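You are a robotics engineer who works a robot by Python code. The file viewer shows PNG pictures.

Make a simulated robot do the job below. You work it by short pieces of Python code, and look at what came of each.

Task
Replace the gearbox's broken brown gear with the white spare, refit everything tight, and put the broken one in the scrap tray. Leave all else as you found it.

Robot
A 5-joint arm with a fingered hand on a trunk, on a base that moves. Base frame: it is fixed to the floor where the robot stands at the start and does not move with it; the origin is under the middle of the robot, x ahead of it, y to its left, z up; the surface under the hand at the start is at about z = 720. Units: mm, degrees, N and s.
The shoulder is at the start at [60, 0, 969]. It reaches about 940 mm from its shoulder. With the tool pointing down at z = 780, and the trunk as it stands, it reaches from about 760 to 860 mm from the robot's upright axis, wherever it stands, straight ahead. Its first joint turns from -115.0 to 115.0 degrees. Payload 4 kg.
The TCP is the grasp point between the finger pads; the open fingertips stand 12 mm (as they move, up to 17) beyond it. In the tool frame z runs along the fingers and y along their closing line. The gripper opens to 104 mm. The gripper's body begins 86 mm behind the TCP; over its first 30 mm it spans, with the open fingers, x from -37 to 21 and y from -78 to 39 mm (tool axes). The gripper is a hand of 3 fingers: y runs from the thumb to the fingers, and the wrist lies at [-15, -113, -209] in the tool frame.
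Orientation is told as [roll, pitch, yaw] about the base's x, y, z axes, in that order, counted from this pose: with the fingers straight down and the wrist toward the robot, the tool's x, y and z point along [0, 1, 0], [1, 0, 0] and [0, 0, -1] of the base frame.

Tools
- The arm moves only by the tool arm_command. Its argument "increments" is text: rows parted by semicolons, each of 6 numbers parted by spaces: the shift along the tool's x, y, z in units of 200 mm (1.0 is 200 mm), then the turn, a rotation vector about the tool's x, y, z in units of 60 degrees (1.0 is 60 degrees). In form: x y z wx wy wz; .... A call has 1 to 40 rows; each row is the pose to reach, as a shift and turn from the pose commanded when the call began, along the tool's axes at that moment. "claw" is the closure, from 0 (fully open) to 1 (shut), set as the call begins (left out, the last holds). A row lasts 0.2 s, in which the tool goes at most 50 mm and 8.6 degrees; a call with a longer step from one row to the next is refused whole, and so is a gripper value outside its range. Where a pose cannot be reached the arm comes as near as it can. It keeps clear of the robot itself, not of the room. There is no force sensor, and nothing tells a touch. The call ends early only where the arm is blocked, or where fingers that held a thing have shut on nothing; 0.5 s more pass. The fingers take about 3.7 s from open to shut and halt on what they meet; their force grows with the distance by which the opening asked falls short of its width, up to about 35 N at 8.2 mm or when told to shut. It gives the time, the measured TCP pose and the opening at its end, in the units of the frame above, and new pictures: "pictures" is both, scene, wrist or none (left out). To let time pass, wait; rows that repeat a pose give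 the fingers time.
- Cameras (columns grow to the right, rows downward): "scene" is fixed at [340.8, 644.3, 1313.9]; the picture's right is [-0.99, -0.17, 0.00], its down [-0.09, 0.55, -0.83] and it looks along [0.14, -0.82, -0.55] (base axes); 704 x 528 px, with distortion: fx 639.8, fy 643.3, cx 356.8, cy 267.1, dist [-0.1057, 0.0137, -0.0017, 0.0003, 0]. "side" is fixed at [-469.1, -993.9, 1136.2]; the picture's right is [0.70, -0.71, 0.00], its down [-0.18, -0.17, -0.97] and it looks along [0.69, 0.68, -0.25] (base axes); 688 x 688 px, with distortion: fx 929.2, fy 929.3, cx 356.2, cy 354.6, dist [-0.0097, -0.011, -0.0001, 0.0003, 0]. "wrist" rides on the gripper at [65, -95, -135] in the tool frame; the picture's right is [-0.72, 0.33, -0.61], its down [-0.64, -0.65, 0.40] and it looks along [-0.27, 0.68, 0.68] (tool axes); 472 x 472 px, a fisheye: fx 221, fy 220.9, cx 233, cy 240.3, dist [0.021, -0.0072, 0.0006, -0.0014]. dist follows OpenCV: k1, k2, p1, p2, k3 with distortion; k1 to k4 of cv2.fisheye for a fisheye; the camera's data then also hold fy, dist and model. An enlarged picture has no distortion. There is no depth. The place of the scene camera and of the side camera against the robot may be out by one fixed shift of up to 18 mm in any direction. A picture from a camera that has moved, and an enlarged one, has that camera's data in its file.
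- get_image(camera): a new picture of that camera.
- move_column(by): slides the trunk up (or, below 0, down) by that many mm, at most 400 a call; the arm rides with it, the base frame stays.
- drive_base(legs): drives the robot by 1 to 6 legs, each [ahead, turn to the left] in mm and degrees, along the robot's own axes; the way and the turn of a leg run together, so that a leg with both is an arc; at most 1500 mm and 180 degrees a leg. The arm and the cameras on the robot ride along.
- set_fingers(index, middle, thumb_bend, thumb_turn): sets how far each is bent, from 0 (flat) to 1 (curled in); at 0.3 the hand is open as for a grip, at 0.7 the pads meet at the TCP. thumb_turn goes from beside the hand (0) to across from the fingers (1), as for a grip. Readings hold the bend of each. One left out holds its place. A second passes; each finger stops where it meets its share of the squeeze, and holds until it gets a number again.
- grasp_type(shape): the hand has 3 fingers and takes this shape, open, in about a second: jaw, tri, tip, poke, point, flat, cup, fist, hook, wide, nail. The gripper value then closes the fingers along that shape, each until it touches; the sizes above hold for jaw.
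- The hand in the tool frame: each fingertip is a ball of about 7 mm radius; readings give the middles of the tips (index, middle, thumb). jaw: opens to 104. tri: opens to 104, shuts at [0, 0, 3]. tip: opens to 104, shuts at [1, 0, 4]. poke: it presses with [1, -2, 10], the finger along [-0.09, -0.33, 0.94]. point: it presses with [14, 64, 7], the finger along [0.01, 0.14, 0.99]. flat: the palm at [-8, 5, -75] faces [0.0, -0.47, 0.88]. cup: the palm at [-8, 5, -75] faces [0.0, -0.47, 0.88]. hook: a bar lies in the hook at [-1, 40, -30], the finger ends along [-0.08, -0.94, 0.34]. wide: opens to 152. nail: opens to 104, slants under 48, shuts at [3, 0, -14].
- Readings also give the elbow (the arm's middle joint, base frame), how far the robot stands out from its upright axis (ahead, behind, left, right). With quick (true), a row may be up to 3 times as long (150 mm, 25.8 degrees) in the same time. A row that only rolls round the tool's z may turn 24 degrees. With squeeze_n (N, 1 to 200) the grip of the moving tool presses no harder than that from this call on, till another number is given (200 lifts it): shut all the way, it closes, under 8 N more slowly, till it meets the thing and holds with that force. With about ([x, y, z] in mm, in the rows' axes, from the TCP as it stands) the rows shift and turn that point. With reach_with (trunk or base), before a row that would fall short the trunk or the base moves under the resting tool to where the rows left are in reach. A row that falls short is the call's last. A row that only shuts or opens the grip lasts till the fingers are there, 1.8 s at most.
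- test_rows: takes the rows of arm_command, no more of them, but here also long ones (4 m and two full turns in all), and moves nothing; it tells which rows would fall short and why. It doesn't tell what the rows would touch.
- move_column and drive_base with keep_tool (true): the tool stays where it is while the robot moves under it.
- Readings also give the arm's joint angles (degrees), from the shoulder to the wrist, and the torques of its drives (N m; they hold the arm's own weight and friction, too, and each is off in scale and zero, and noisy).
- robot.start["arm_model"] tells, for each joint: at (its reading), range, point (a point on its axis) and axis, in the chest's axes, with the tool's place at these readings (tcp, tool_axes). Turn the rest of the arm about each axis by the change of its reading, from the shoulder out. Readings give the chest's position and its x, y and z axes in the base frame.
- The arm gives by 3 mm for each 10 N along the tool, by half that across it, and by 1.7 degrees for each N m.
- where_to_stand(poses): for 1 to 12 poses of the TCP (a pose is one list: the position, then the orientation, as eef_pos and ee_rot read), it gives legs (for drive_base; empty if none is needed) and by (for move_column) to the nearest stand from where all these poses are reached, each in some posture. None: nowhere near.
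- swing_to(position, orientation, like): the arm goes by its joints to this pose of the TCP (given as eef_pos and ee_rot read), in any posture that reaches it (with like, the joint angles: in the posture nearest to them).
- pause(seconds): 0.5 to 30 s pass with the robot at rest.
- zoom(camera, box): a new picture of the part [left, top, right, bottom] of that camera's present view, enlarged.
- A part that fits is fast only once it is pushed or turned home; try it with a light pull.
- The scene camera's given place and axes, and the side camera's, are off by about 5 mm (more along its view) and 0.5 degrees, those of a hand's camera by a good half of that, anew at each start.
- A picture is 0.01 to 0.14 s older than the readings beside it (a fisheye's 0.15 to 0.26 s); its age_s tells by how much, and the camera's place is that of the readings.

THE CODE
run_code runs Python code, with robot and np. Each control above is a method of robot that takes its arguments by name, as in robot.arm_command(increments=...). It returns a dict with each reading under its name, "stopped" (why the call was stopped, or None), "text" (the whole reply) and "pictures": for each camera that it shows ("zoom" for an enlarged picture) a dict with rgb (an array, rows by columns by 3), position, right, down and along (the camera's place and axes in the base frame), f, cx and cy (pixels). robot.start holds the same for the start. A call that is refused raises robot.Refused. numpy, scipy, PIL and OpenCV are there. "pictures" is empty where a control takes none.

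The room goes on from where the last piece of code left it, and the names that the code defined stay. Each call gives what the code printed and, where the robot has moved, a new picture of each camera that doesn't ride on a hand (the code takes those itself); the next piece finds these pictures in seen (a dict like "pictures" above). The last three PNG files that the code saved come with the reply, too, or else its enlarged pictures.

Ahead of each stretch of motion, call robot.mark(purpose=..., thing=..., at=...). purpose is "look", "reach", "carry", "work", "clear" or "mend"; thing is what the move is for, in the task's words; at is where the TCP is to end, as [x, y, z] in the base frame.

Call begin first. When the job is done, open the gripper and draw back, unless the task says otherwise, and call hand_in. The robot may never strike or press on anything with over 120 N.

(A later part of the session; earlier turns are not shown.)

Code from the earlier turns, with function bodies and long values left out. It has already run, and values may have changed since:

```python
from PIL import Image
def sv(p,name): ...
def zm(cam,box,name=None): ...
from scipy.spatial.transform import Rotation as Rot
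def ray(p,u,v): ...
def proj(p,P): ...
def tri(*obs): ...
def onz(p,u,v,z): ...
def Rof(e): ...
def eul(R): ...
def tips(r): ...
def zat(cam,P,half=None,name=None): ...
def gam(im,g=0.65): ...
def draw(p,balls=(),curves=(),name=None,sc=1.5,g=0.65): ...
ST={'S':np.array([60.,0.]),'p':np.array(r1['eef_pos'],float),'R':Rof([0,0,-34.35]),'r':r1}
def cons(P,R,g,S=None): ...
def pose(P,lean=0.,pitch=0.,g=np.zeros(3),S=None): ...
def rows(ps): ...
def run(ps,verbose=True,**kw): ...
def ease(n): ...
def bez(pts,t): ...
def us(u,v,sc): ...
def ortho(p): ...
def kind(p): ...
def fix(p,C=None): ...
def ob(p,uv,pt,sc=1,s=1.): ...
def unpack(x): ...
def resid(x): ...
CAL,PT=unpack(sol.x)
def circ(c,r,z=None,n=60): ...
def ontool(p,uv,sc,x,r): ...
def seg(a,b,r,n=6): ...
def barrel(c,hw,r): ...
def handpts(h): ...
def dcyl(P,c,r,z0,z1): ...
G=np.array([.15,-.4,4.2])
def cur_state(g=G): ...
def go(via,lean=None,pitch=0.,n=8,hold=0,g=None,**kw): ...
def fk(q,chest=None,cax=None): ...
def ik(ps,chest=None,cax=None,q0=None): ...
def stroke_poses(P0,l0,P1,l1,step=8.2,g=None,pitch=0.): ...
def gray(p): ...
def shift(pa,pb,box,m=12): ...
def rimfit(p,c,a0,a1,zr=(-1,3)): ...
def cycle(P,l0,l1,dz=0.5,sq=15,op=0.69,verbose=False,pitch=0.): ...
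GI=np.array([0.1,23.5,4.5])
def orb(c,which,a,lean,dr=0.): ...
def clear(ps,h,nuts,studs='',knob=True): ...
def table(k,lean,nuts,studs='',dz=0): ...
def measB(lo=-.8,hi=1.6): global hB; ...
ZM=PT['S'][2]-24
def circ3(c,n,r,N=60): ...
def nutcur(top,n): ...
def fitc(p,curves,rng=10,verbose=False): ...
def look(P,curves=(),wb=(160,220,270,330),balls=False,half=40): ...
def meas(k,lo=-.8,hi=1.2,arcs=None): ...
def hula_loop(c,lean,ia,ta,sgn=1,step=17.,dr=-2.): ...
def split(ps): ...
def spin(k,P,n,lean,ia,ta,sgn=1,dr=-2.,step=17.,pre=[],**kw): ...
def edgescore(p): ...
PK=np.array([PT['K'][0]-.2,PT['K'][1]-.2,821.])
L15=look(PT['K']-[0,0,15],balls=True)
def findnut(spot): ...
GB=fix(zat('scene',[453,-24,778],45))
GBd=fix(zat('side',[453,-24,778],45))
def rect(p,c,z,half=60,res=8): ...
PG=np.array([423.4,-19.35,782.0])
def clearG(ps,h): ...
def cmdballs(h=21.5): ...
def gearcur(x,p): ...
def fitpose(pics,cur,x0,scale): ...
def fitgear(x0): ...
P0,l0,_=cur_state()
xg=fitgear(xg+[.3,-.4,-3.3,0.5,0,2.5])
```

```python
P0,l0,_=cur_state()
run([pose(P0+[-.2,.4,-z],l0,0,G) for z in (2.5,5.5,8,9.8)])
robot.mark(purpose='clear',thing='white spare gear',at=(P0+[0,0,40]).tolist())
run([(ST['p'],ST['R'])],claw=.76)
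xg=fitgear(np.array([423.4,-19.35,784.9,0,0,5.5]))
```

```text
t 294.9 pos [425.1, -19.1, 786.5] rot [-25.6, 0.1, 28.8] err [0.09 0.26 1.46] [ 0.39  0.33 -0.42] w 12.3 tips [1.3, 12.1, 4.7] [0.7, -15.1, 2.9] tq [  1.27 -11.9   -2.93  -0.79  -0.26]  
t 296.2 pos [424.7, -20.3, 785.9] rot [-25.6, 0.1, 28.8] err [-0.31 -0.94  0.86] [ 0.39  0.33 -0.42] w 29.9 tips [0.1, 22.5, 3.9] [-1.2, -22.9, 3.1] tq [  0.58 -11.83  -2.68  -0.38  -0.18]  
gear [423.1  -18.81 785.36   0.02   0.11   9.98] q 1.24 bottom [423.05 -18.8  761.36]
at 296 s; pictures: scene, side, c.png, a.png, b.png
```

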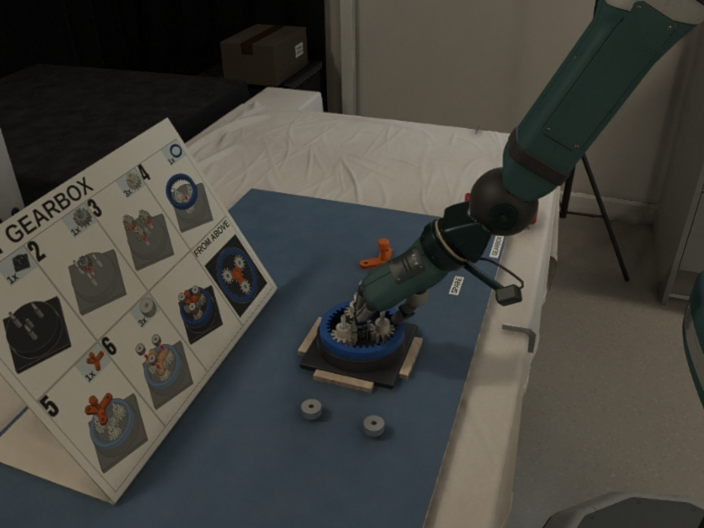

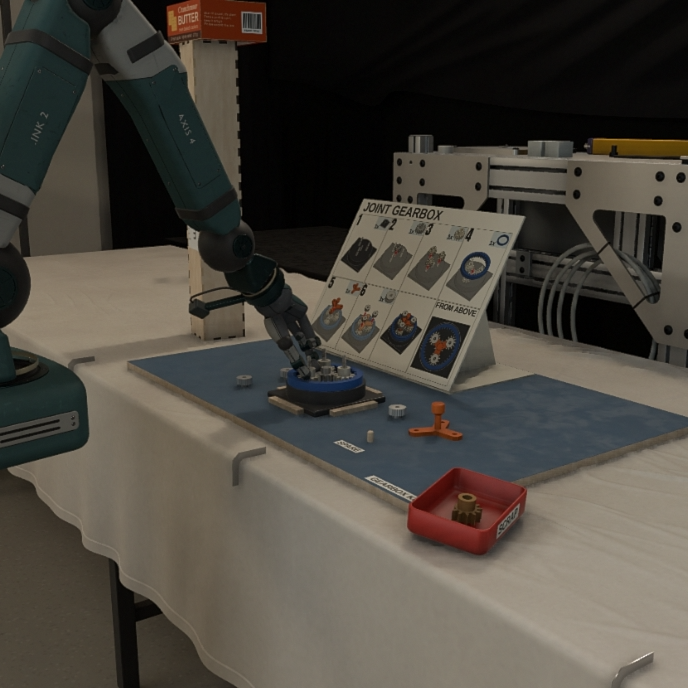

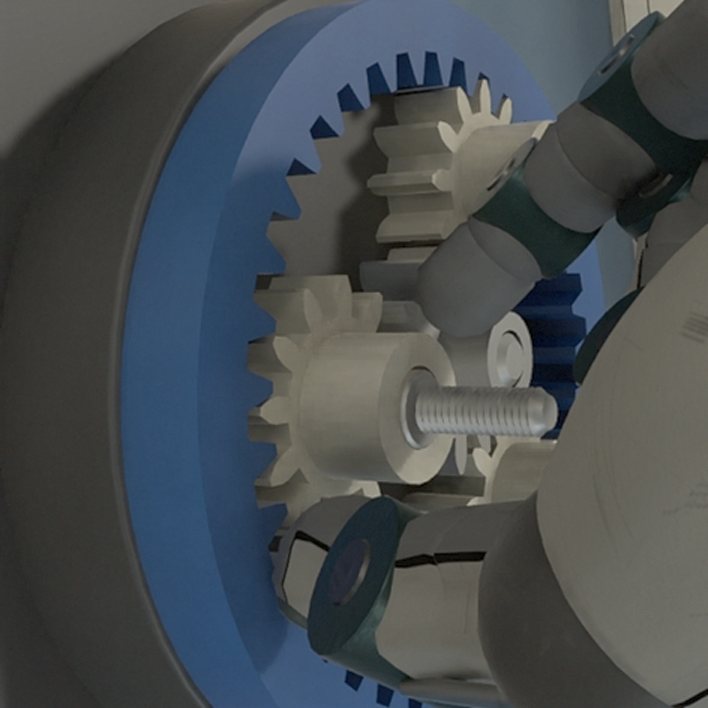

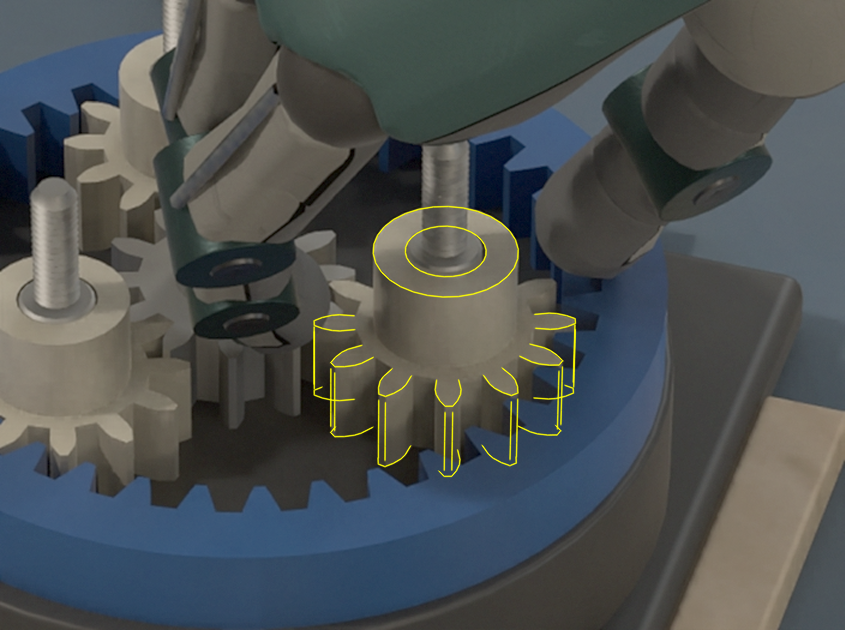

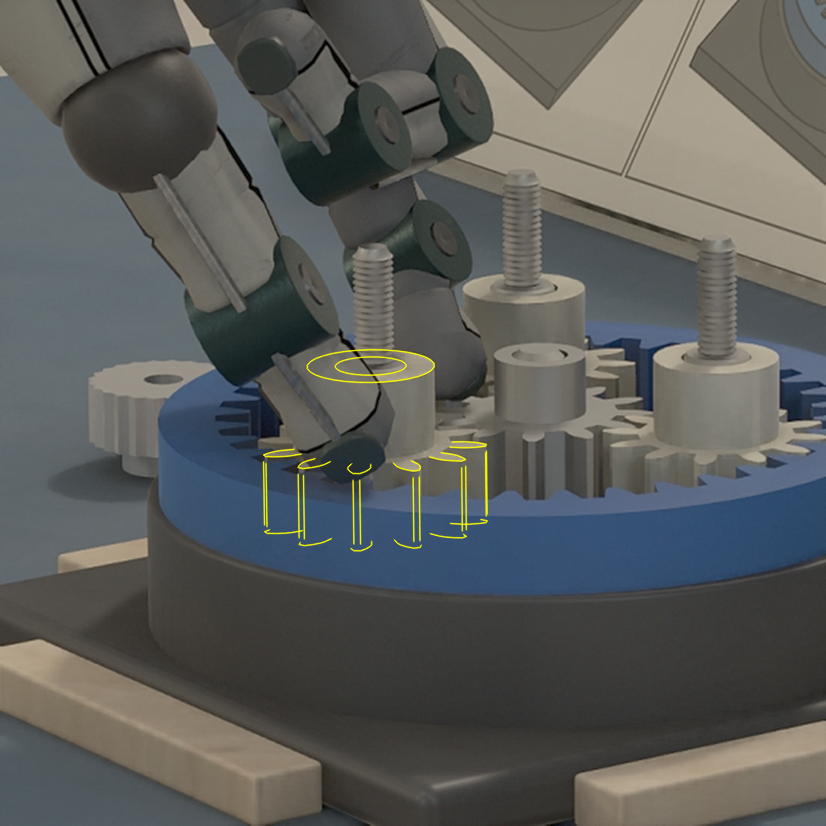

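```python
def carcur(x,p):
    c=np.array(x[:3]);R=Rot.from_rotvec([x[3],x[4],0],degrees=True).as_matrix();n=R[:,2];cs=[]
    out=np.array([(8,9),(16,9),(25,9),(33.9,9),(34.1,8.9),(36.5,6.5),(38.9,4.1),(39,3.9),(39,0)]);out=np.vstack([out,out[-2::-1]*[1,-1]])
    for k in range(3):
        Q=R@Rot.from_euler('z',x[5]+120*k,degrees=True).as_matrix()
        cs.append(circ3(c+Q@[30,0,0],n,3.45,24));cs.append(c+np.c_[out,np.zeros(len(out))]@Q.T)
    return cs
def fitcar(x0,half=45):
    s=fix(zat('scene',np.array(x0[:3])+[0,0,4],half));d=fix(zat('side',np.array(x0[:3])+[0,0,4],half))
    x,q=fitpose((s,d),carcur,x0,[.7,.7,.5,1,1,1.5]);print('carrier',x,'q %.2f'%q)
    draw(s,[],carcur(x,s),'a.png',1.2);draw(d,[],carcur(x,d),'b.png',1.2);return x,q
xc,q=fitcar([454.3,-243,738,0,0,147.5])
PK2=np.array([xc[0]+.3,xc[1]-.8,ZM+36.8])
if q>1.0:
    robot.mark(purpose='reach',thing='orange carrier',at=pose(PK2,0,0,G)[0].tolist())
    P0,l0,_=cur_state()
    ps=[pose(bez([P0,P0+[0,0,55],P0+[0,-5,110],PK2+[0,30,110],PK2+[0,0,50],PK2],t),l0+(0-l0)*np.clip((t-.15)/.7,0,1),0,G) for t in ease(16)]
    print([clearG(p,22.5).min() for p in ps])
    run(split(ps))
    L23=look(PK2,balls=True)
```

```text
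carrier [ 453.37 -242.93  737.6     1.52    2.39  147.69] q 1.51
[np.float64(1.8), np.float64(5.7), np.float64(11.9), np.float64(18.8), np.float64(32.8), np.float64(39.1), np.float64(55.1), np.float64(80.8), np.float64(111.2), np.float64(135.5), np.float64(148.4), np.float64(154.3), np.float64(157.5), np.float64(158.4), np.float64(158.5), np.float64(158.4)]
t 300.4 pos [453.4, -241.7, 772.0] rot [-0.1, 0.2, -27.3] err [-0.55  2.34 -0.03] [ 0.    0.22 -0.  ] w 25.0 tips [-0.1, 20.4, 3.9] [0.1, -20.8, 2.9] tq [  0.22 -16.66  -3.74  -0.63  -0.19]
at 300 s; pictures: scene, side, a.png, b.png, c.png
```

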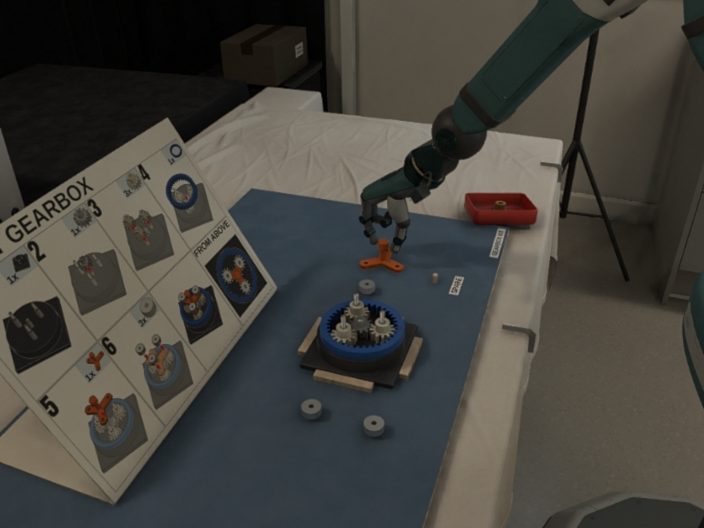

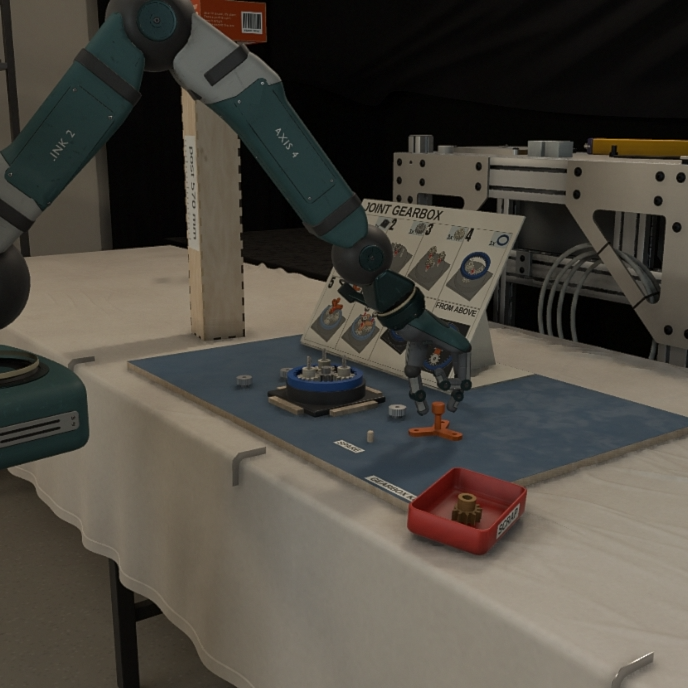

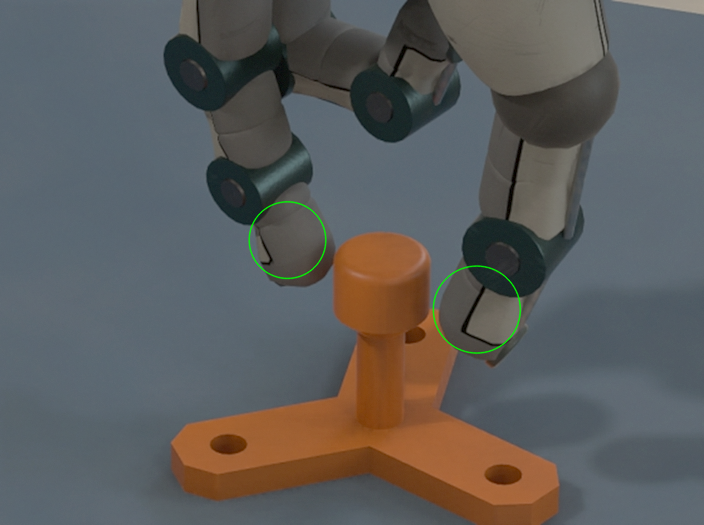

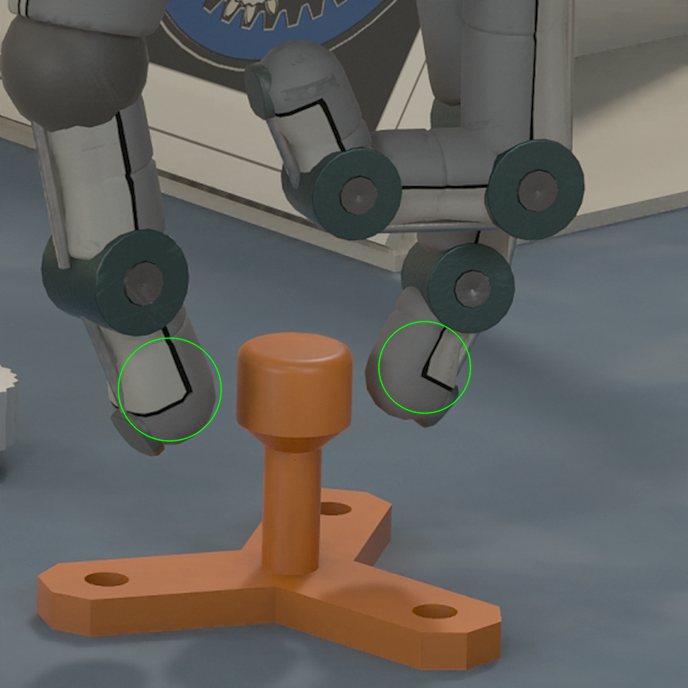

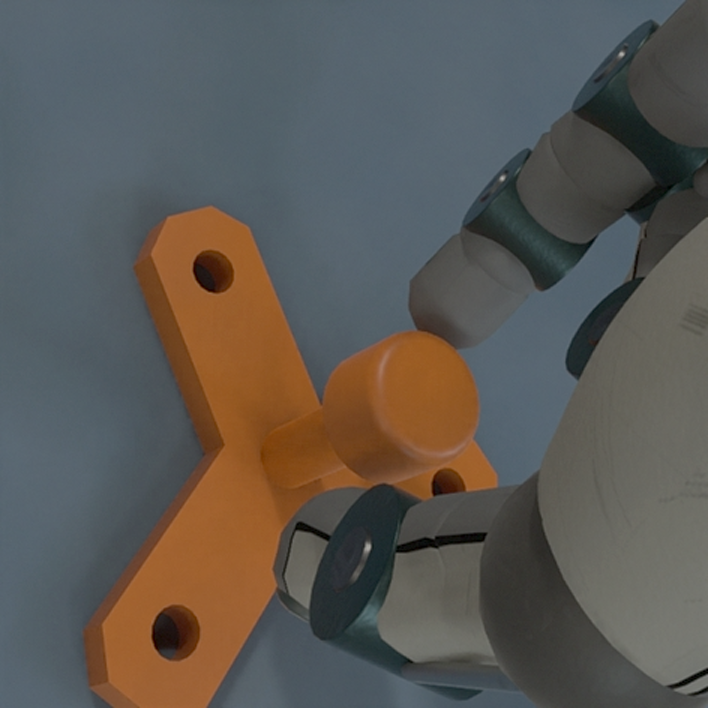

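```python
xc,q=fitcar([453.8,-243,738,0,0,147.6])
GB3=fix(zat('scene',[453,-24,778],50));GB3d=fix(zat('side',[453,-24,778],45))
for k in 'ABC':
    for a,b,nm in ((GB,fix(zat('scene',[453,-24,778],45)),'scene'),(GBd,GB3d,'side')):
        u,v=proj(a,[PT[k][0],PT[k][1],798])[0].astype(int);print(k,nm,shift(a,b,(u-26,v-45,u+26,v+35),6))
draw(GB3,[],[],'a.png',1.5);draw(GB3d,[],[],'b.png',1.3);Image.fromarray(rect(GB3,PT['K'],773,62,7)).save('c.png')
```

```text
carrier [ 453.36 -242.86  736.88    0.05    0.18  147.69] q 1.98
A scene [ 0.1  -0.16  0.96]
A side [0.04 0.   0.99]
B scene [ 0.01 -0.11  1.  ]
B side [0.03 0.   1.  ]
C scene [ 0.13 -0.29  0.97]
C side [0.05 0.01 1.  ]
at 300 s; pictures: a.png, b.png, c.png
```

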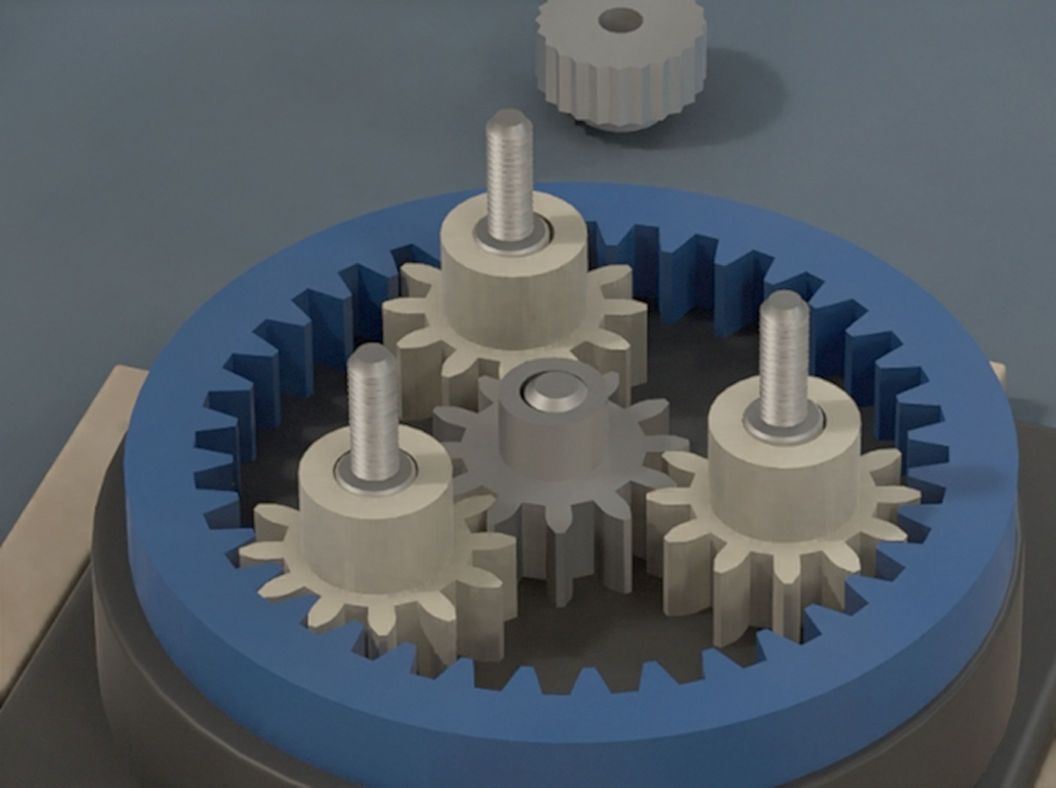

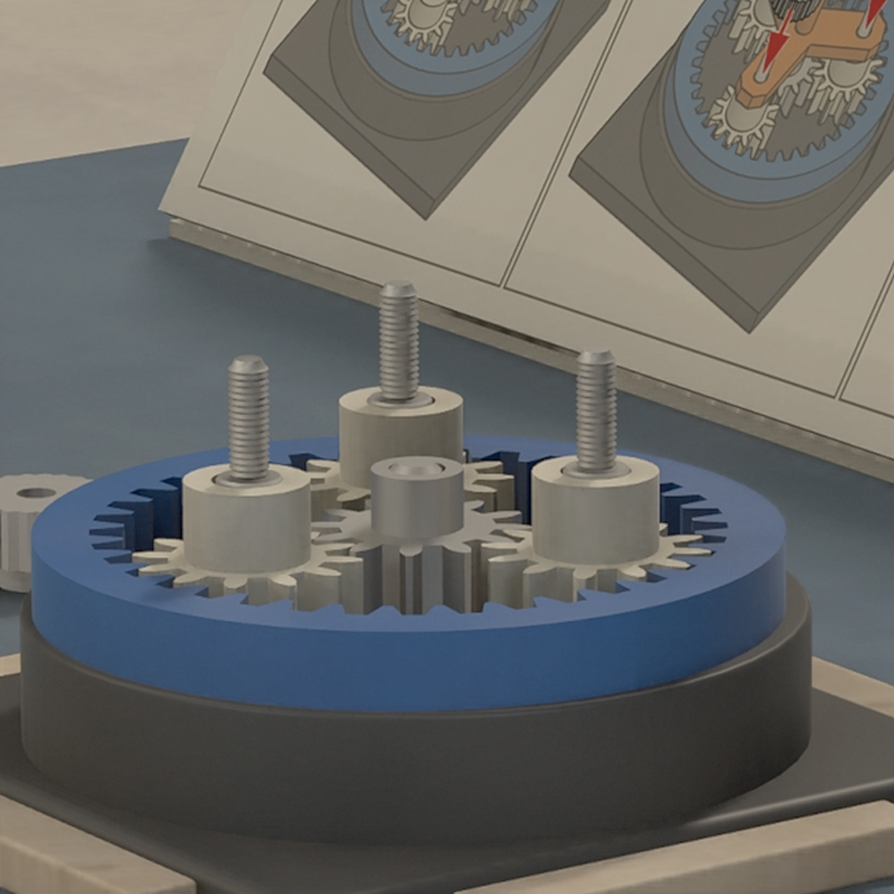

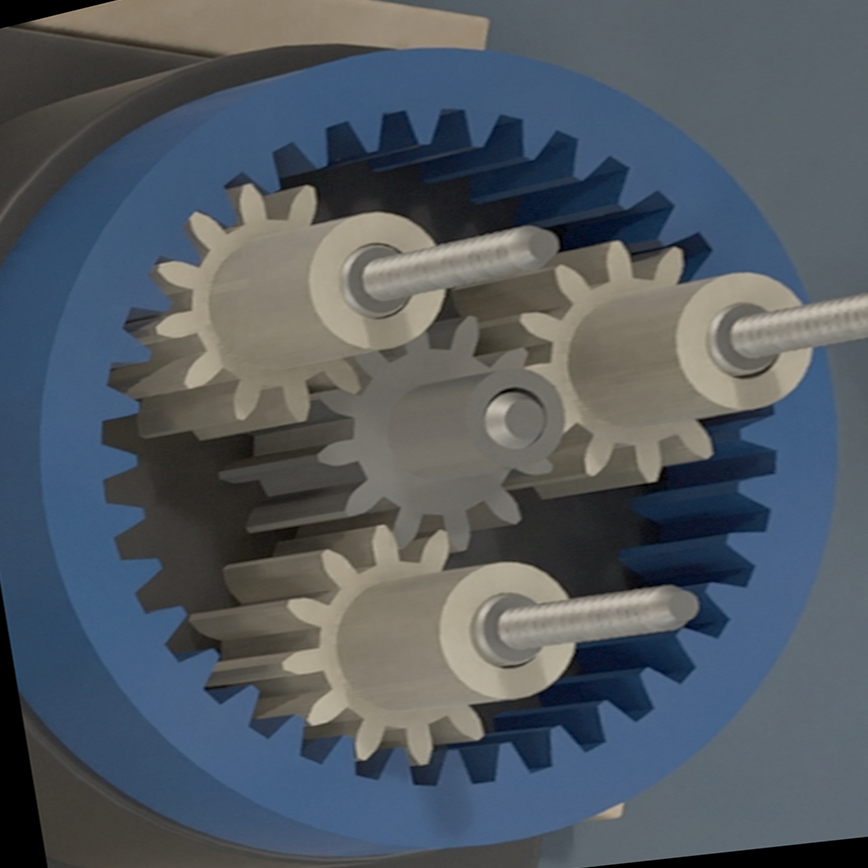

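```python
xc0,q=fitpose(L15[:2],carcur,[453.1,-24,791.9,0,0,171.2],[.5,.5,.5,.5,.5,1]);print('seated carrier was',xc0,q)
for p,nm in ((GB,'before'),(GB3,'now')):
    o,q=fitc(p,[circ(PT['K'],57,773.3,200)],14);print('ring',nm,onz(p,*(proj(p,[PT['K'][0],PT['K'][1],773.3])[0]+o),773.3),q)
STUD={k:tri((GB3,*us(*a,1.5)),(GB3d,*us(*b,1.3)))[0] for k,a,b in (('A',(784.5,300),(248.5,358)),('B',(510,118),(595.5,353)),('C',(373,353),(398,285)))};print(STUD,np.mean(list(STUD.values()),0))
run([pose(PK2+[.7,-.4,0],0,0,G)]*2,claw=1,squeeze_n=14)
if 9<ST['r']['grip_width']<17:
    robot.mark(purpose='carry',thing='orange carrier',at=pose(PK,0,0,G)[0].tolist())
    P0,l0,_=cur_state();P1=PK+[0,0,22.5]
    ps=[pose(bez([P0,P0+[0,0,70],P0+[0,30,115],P1+[0,-15,30],P1],t),0,0,G) for t in ease(15)]
    print(np.array([p[0] for p in ps]).round().T)
    run(split(ps))
    xc,q=fitcar(xc0+[0,0,22.5,0,0,-.5])
```

```text
seated carrier was [453.17 -23.91 791.8    0.12   0.12 171.31] 1.437775782705969
ring before [453.07 -23.78 773.3 ] 0.757622734087545
ring now [451.3  -24.05 773.3 ] 0.7662545259834531
{'A': array([423.44, -19.39, 803.97]), 'B': array([463.79, -52.18, 803.41]), 'C': array([471.78,  -0.76, 803.61])} [453.   -24.11 803.66]
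t 301.9 pos [453.6, -242.2, 772.2] rot [-0.1, 0.2, -27.3] err [-1.05  2.24  0.17] [0.   0.22 0.  ] w 12.8 tips [-0.6, 13.1, 4.2] [-0.4, -14.6, 2.5] tq [  0.31 -16.77  -4.38  -0.62  -0.14]  
[[ 455.  455.  455.  455.  455.  455.  454.  454.  454.  454.  454.  454.  453.  453.  453.]
 [-244. -244. -242. -237. -226. -208. -183. -152. -118.  -85.  -58.  -39.  -29.  -25.  -24.]
 [ 776.  785.  799.  816.  833.  848.  860.  867.  870.  868.  864.  859.  853.  849.  848.]]
t 305.2 pos [453.3, -25.1, 847.6] rot [0.2, 0.3, -4.7] err [-0.17 -1.   -0.1 ] [ 0.22  0.28 -0.25] w 12.8 tips [-0.6, 13.1, 4.2] [-0.4, -14.6, 2.5] tq [ -0.08 -12.65  -4.66  -0.66  -0.12]  
carrier [452.17 -23.43 813.13   0.55   0.93 169.61] q 1.76
at 305 s; pictures: scene, side, a.png, b.png
```

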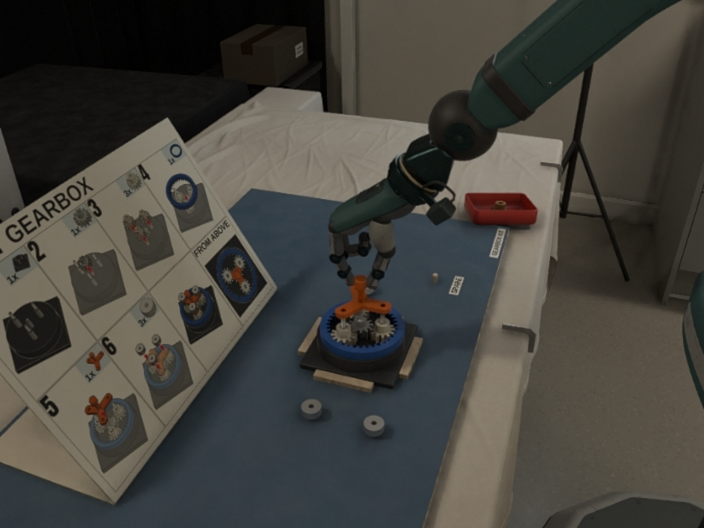

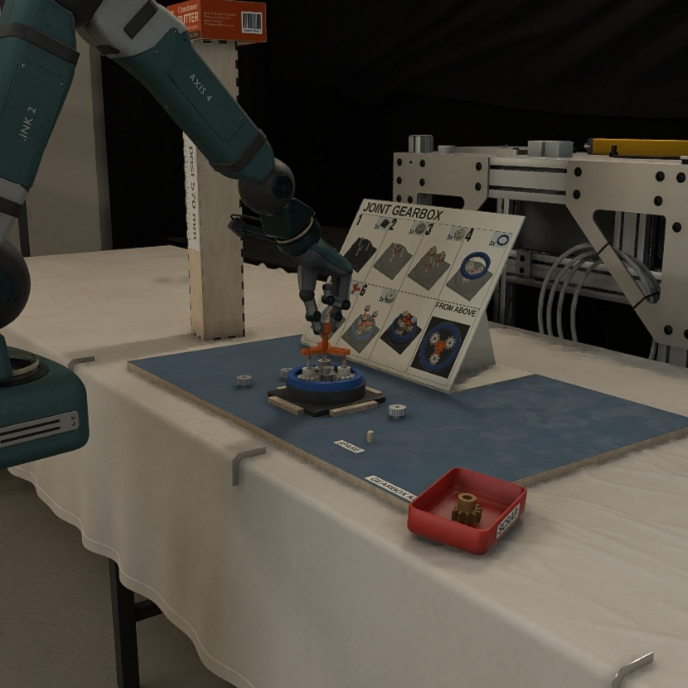

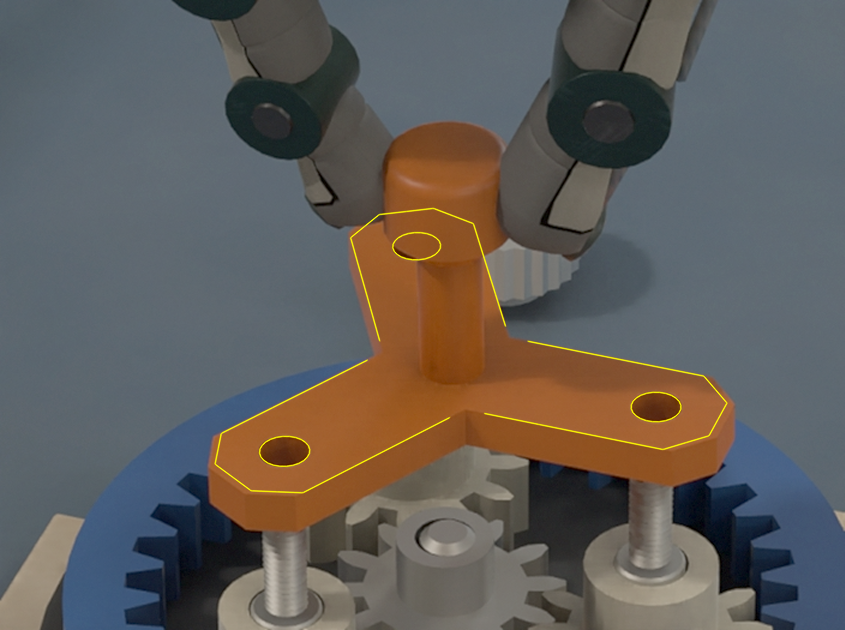

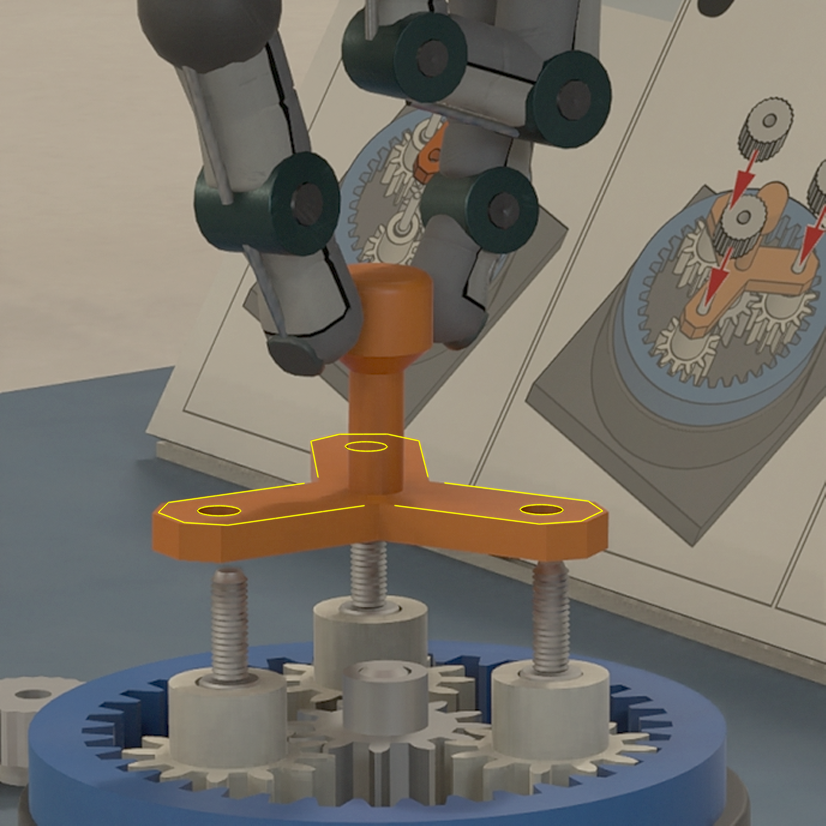

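```python
P0,l0,_=cur_state()
run([pose(P0+[.95,0,-z],-1.1,0,G) for z in (.8,2.3)])
xc,q=fitcar(xc+[.9,-.6,-2.3,-1,0,1.5])
e=np.array([453.05,-24.0])-xc[:2];print(e)
if np.linalg.norm(e)<1.3 and abs(xc[5]-171.2)<1:
    P0,l0,_=cur_state()
    run([pose(P0+[e[0],e[1],-z],l0,0,G) for z in (.3,1.8,3.3,4.8)])
    xc,q=fitcar(xc+[e[0],e[1],-4.8,0,0,0])
```

```text
t 306.1 pos [454.1, -25.3, 845.7] rot [-0.9, 0.1, -3.3] err [-0.33 -1.29  0.3 ] [ 0.21  0.09 -0.46] w 12.8 tips [-0.6, 13.1, 4.2] [-0.4, -14.6, 2.5] tq [  0.12 -13.03  -4.78  -0.75  -0.17]  
carrier [452.89 -23.86 811.11  -0.48   0.86 171.07] q 1.77
[ 0.16 -0.14]
t 307.1 pos [453.7, -25.2, 840.4] rot [-0.9, 0.0, -3.3] err [-0.89 -1.05 -0.2 ] [ 0.2  -0.01 -0.44] w 12.8 tips [-0.6, 13.1, 4.2] [-0.4, -14.6, 2.5] tq [  0.35 -12.77  -4.24  -0.66  -0.2 ]  
carrier [453.13 -23.58 806.19  -0.52   0.78 171.1 ] q 1.74
at 307 s; pictures: scene, side, a.png, b.png
```

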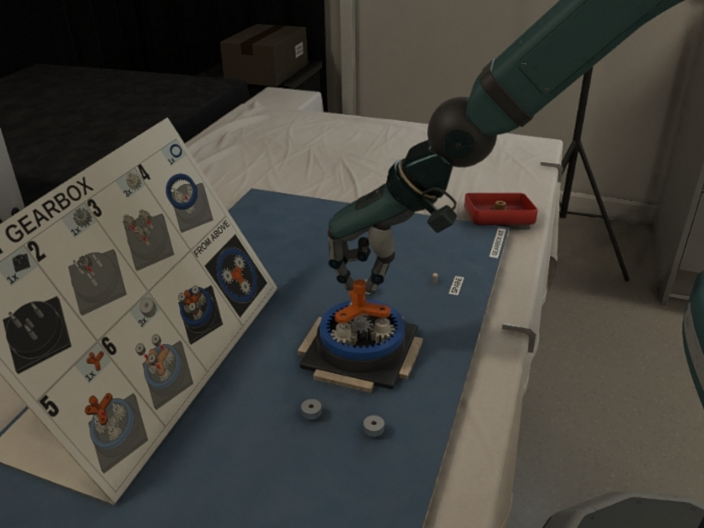

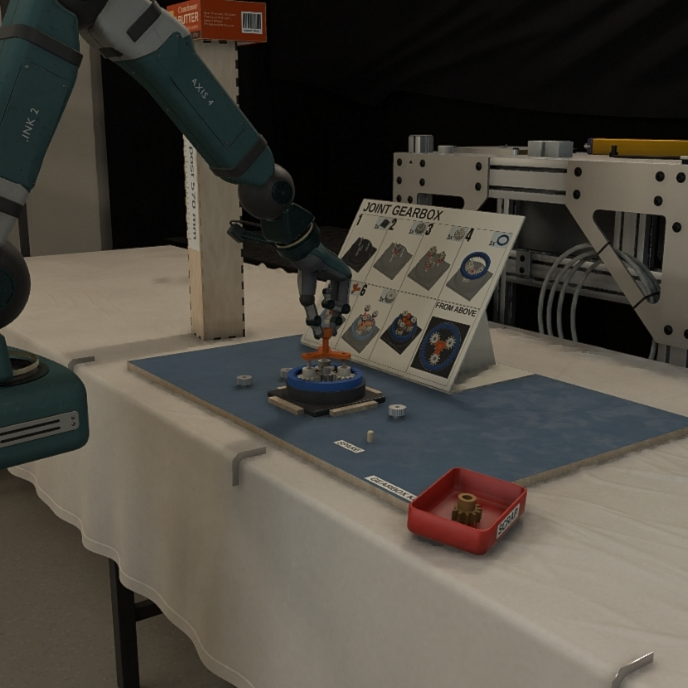

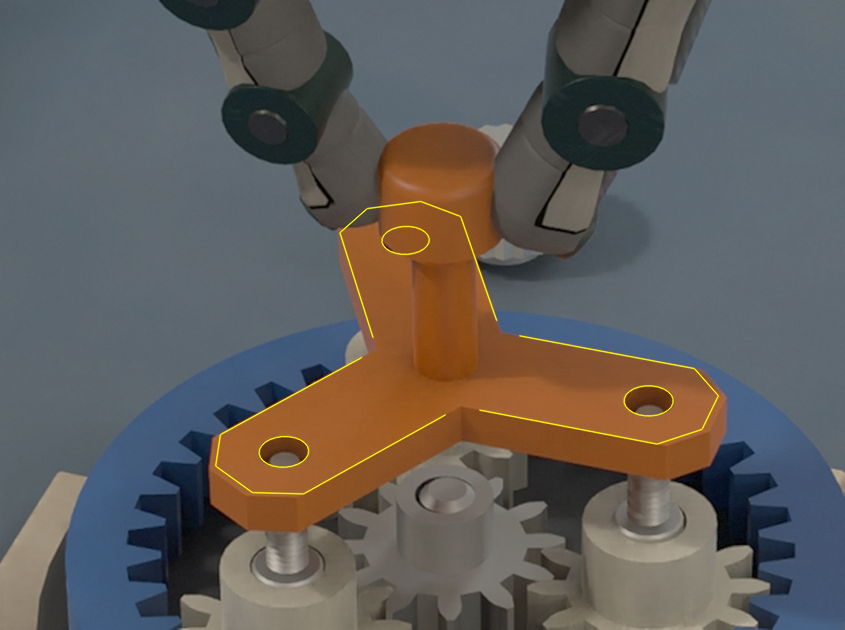

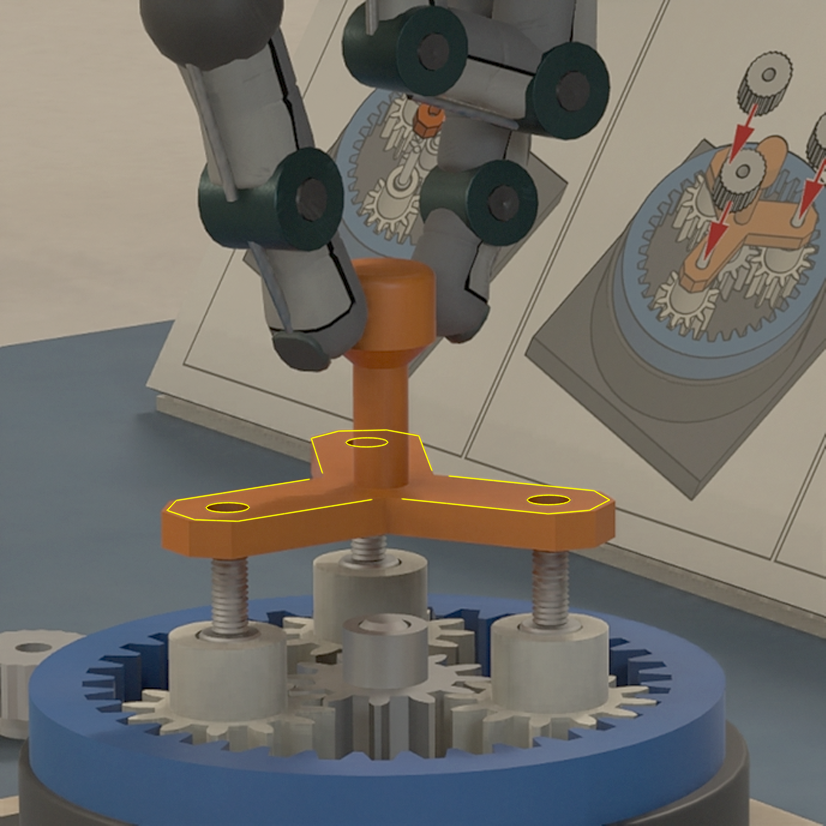

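```python
P0,l0,_=cur_state()
run([pose(P0+[-.3,-.4,-z],l0,0,G) for z in (2.5,6.5,10.5,13.5,15.1)])
robot.mark(purpose='clear',thing='orange carrier',at=(P0+[0,0,15]).tolist())
run([(ST['p'],ST['R'])],claw=.69)
xc,q=fitcar(xc0)
def ringc():
    p=fix(zat('scene',[453,-24,778],50));o,q=fitc(p,[circ(PT['K'],57,773.3,200)],14);X=onz(p,*(proj(p,[PT['K'][0],PT['K'][1],773.3])[0]+o),773.3);print('ring off',X[:2]-[453.07,-23.85],round(q,2));return X[:2]-[453.07,-23.85]
ringc();
```

```text
t 308.5 pos [453.1, -24.3, 825.8] rot [-0.9, 0.0, -3.3] err [-1.19  0.25  0.3 ] [ 0.2  -0.01 -0.39] w 12.9 tips [-0.6, 13.1, 4.2] [-0.4, -14.6, 2.5] tq [  0.23 -12.69  -4.35  -0.58  -0.21]  
t 309.9 pos [453.2, -24.2, 825.6] rot [-0.9, 0.1, -3.3] err [-1.09  0.35  0.1 ] [ 0.21  0.09 -0.39] w 32.4 tips [-0.5, 23.9, 3.8] [-0.2, -25.1, 2.5] tq [  0.28 -13.02  -4.04  -0.67  -0.2 ]  
carrier [453.15 -23.08 791.86   0.14   0.32 170.91] q 1.43
ring off [-1.75 -0.2 ] 0.72
at 310 s; pictures: scene, side, a.png, b.png
```

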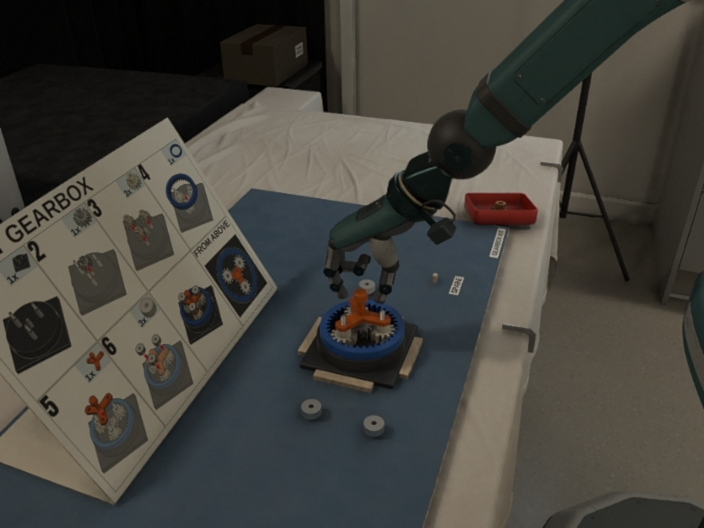

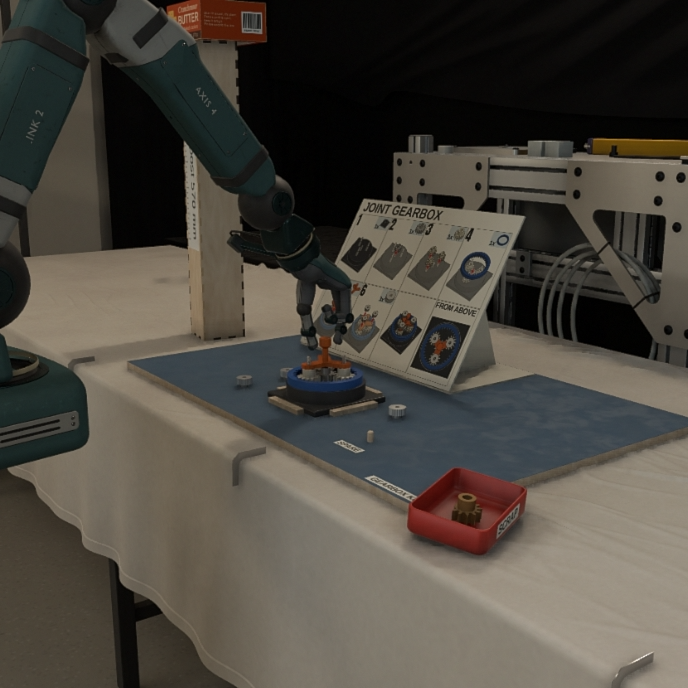

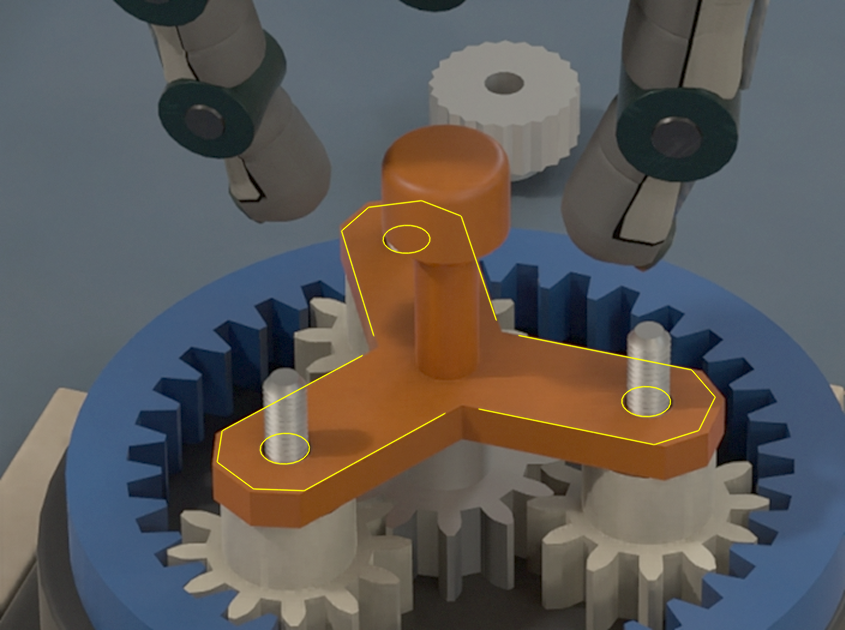

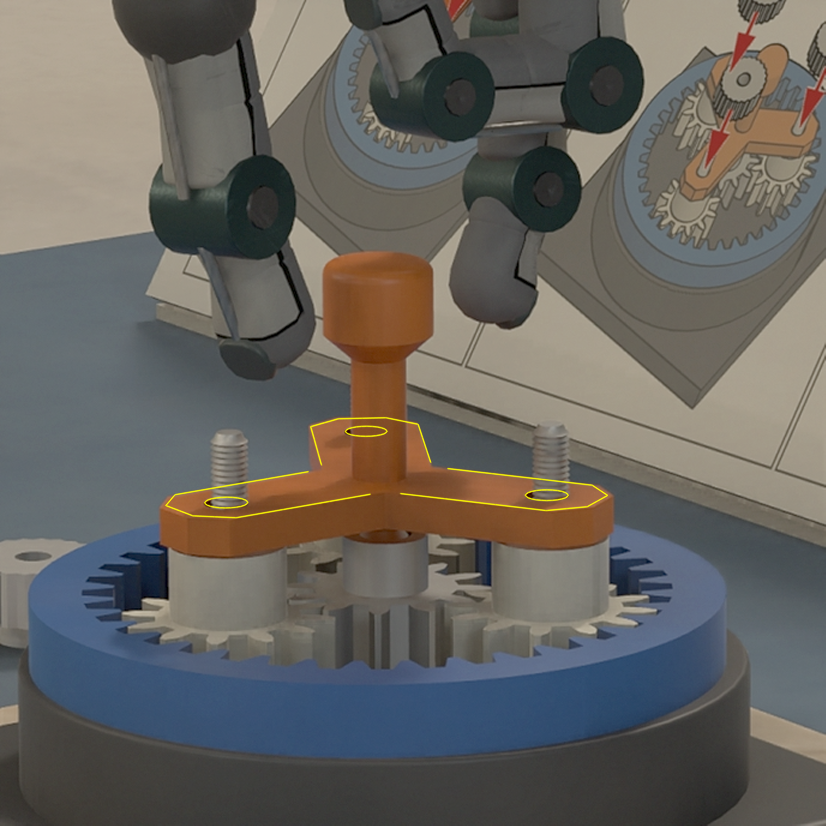

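```python
Pn=np.array([384.5,-30.,771.5])
robot.mark(purpose='mend',thing='blue ring gear',at=pose(Pn+[3,0,0],0,0,GI)[0].tolist())
P0,l0,_=cur_state(GI)
ps=[pose(bez([P0,P0+[0,0,38],P0+[-25,0,45],Pn+[-12,0,105],Pn+[-8,0,25],Pn],t),l0*(1-t),0,GI) for t in ease(13)]
def clearR(ps,h=24):
    Hh=handpts(h);P=ps[0]+Hh[:,:3]@ps[1].T
    return min((dcyl(P,[451.3,-24],57,740,773.3)-Hh[:,3]).min(),(dcyl(P,PT['A'],10,780,792)-Hh[:,3]).min())
print([round(clear(p,24,'','ABC')) for p in ps],[round(clearR(p),1) for p in ps]);print(robot.test_rows(increments=rows(ps))['text'])
if min(clear(p,24,'','ABC') for p in ps)>3:
    run(split(ps));e=ringc()
    L24=look(Pn+[15,0,5],balls=False,half=45)
```

```text
[6, 8, 10, 15, 20, 23, 33, 33, 31, 25, 22, 18, 16] [np.float64(24.3), np.float64(32.1), np.float64(41.9), np.float64(50.9), np.float64(58.2), np.float64(55.8), np.float64(48.2), np.float64(37.8), np.float64(29.6), np.float64(16.6), np.float64(6.6), np.float64(2.6), np.float64(1.2)]
every row is in reach
fingertips at the last pose, as now bent (base frame): [[384.0, -30.0, 772.0], [356.0, -36.0, 824.0], [335.0, -25.0, 773.0]]
t 312.8 pos [360.7, -28.3, 775.0] rot [0.0, 0.3, -5.9] err [-0.42 -0.63 -1.  ] [0.03 0.3  0.03] w 32.4 tips [-0.5, 23.9, 3.8] [-0.2, -25.1, 2.5] tq [  0.09 -11.19  -3.1   -0.68  -0.2 ]  
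ring off [-1.68 -0.18] 0.66
at 313 s; pictures: scene, side, a.png, b.png, c.png
```

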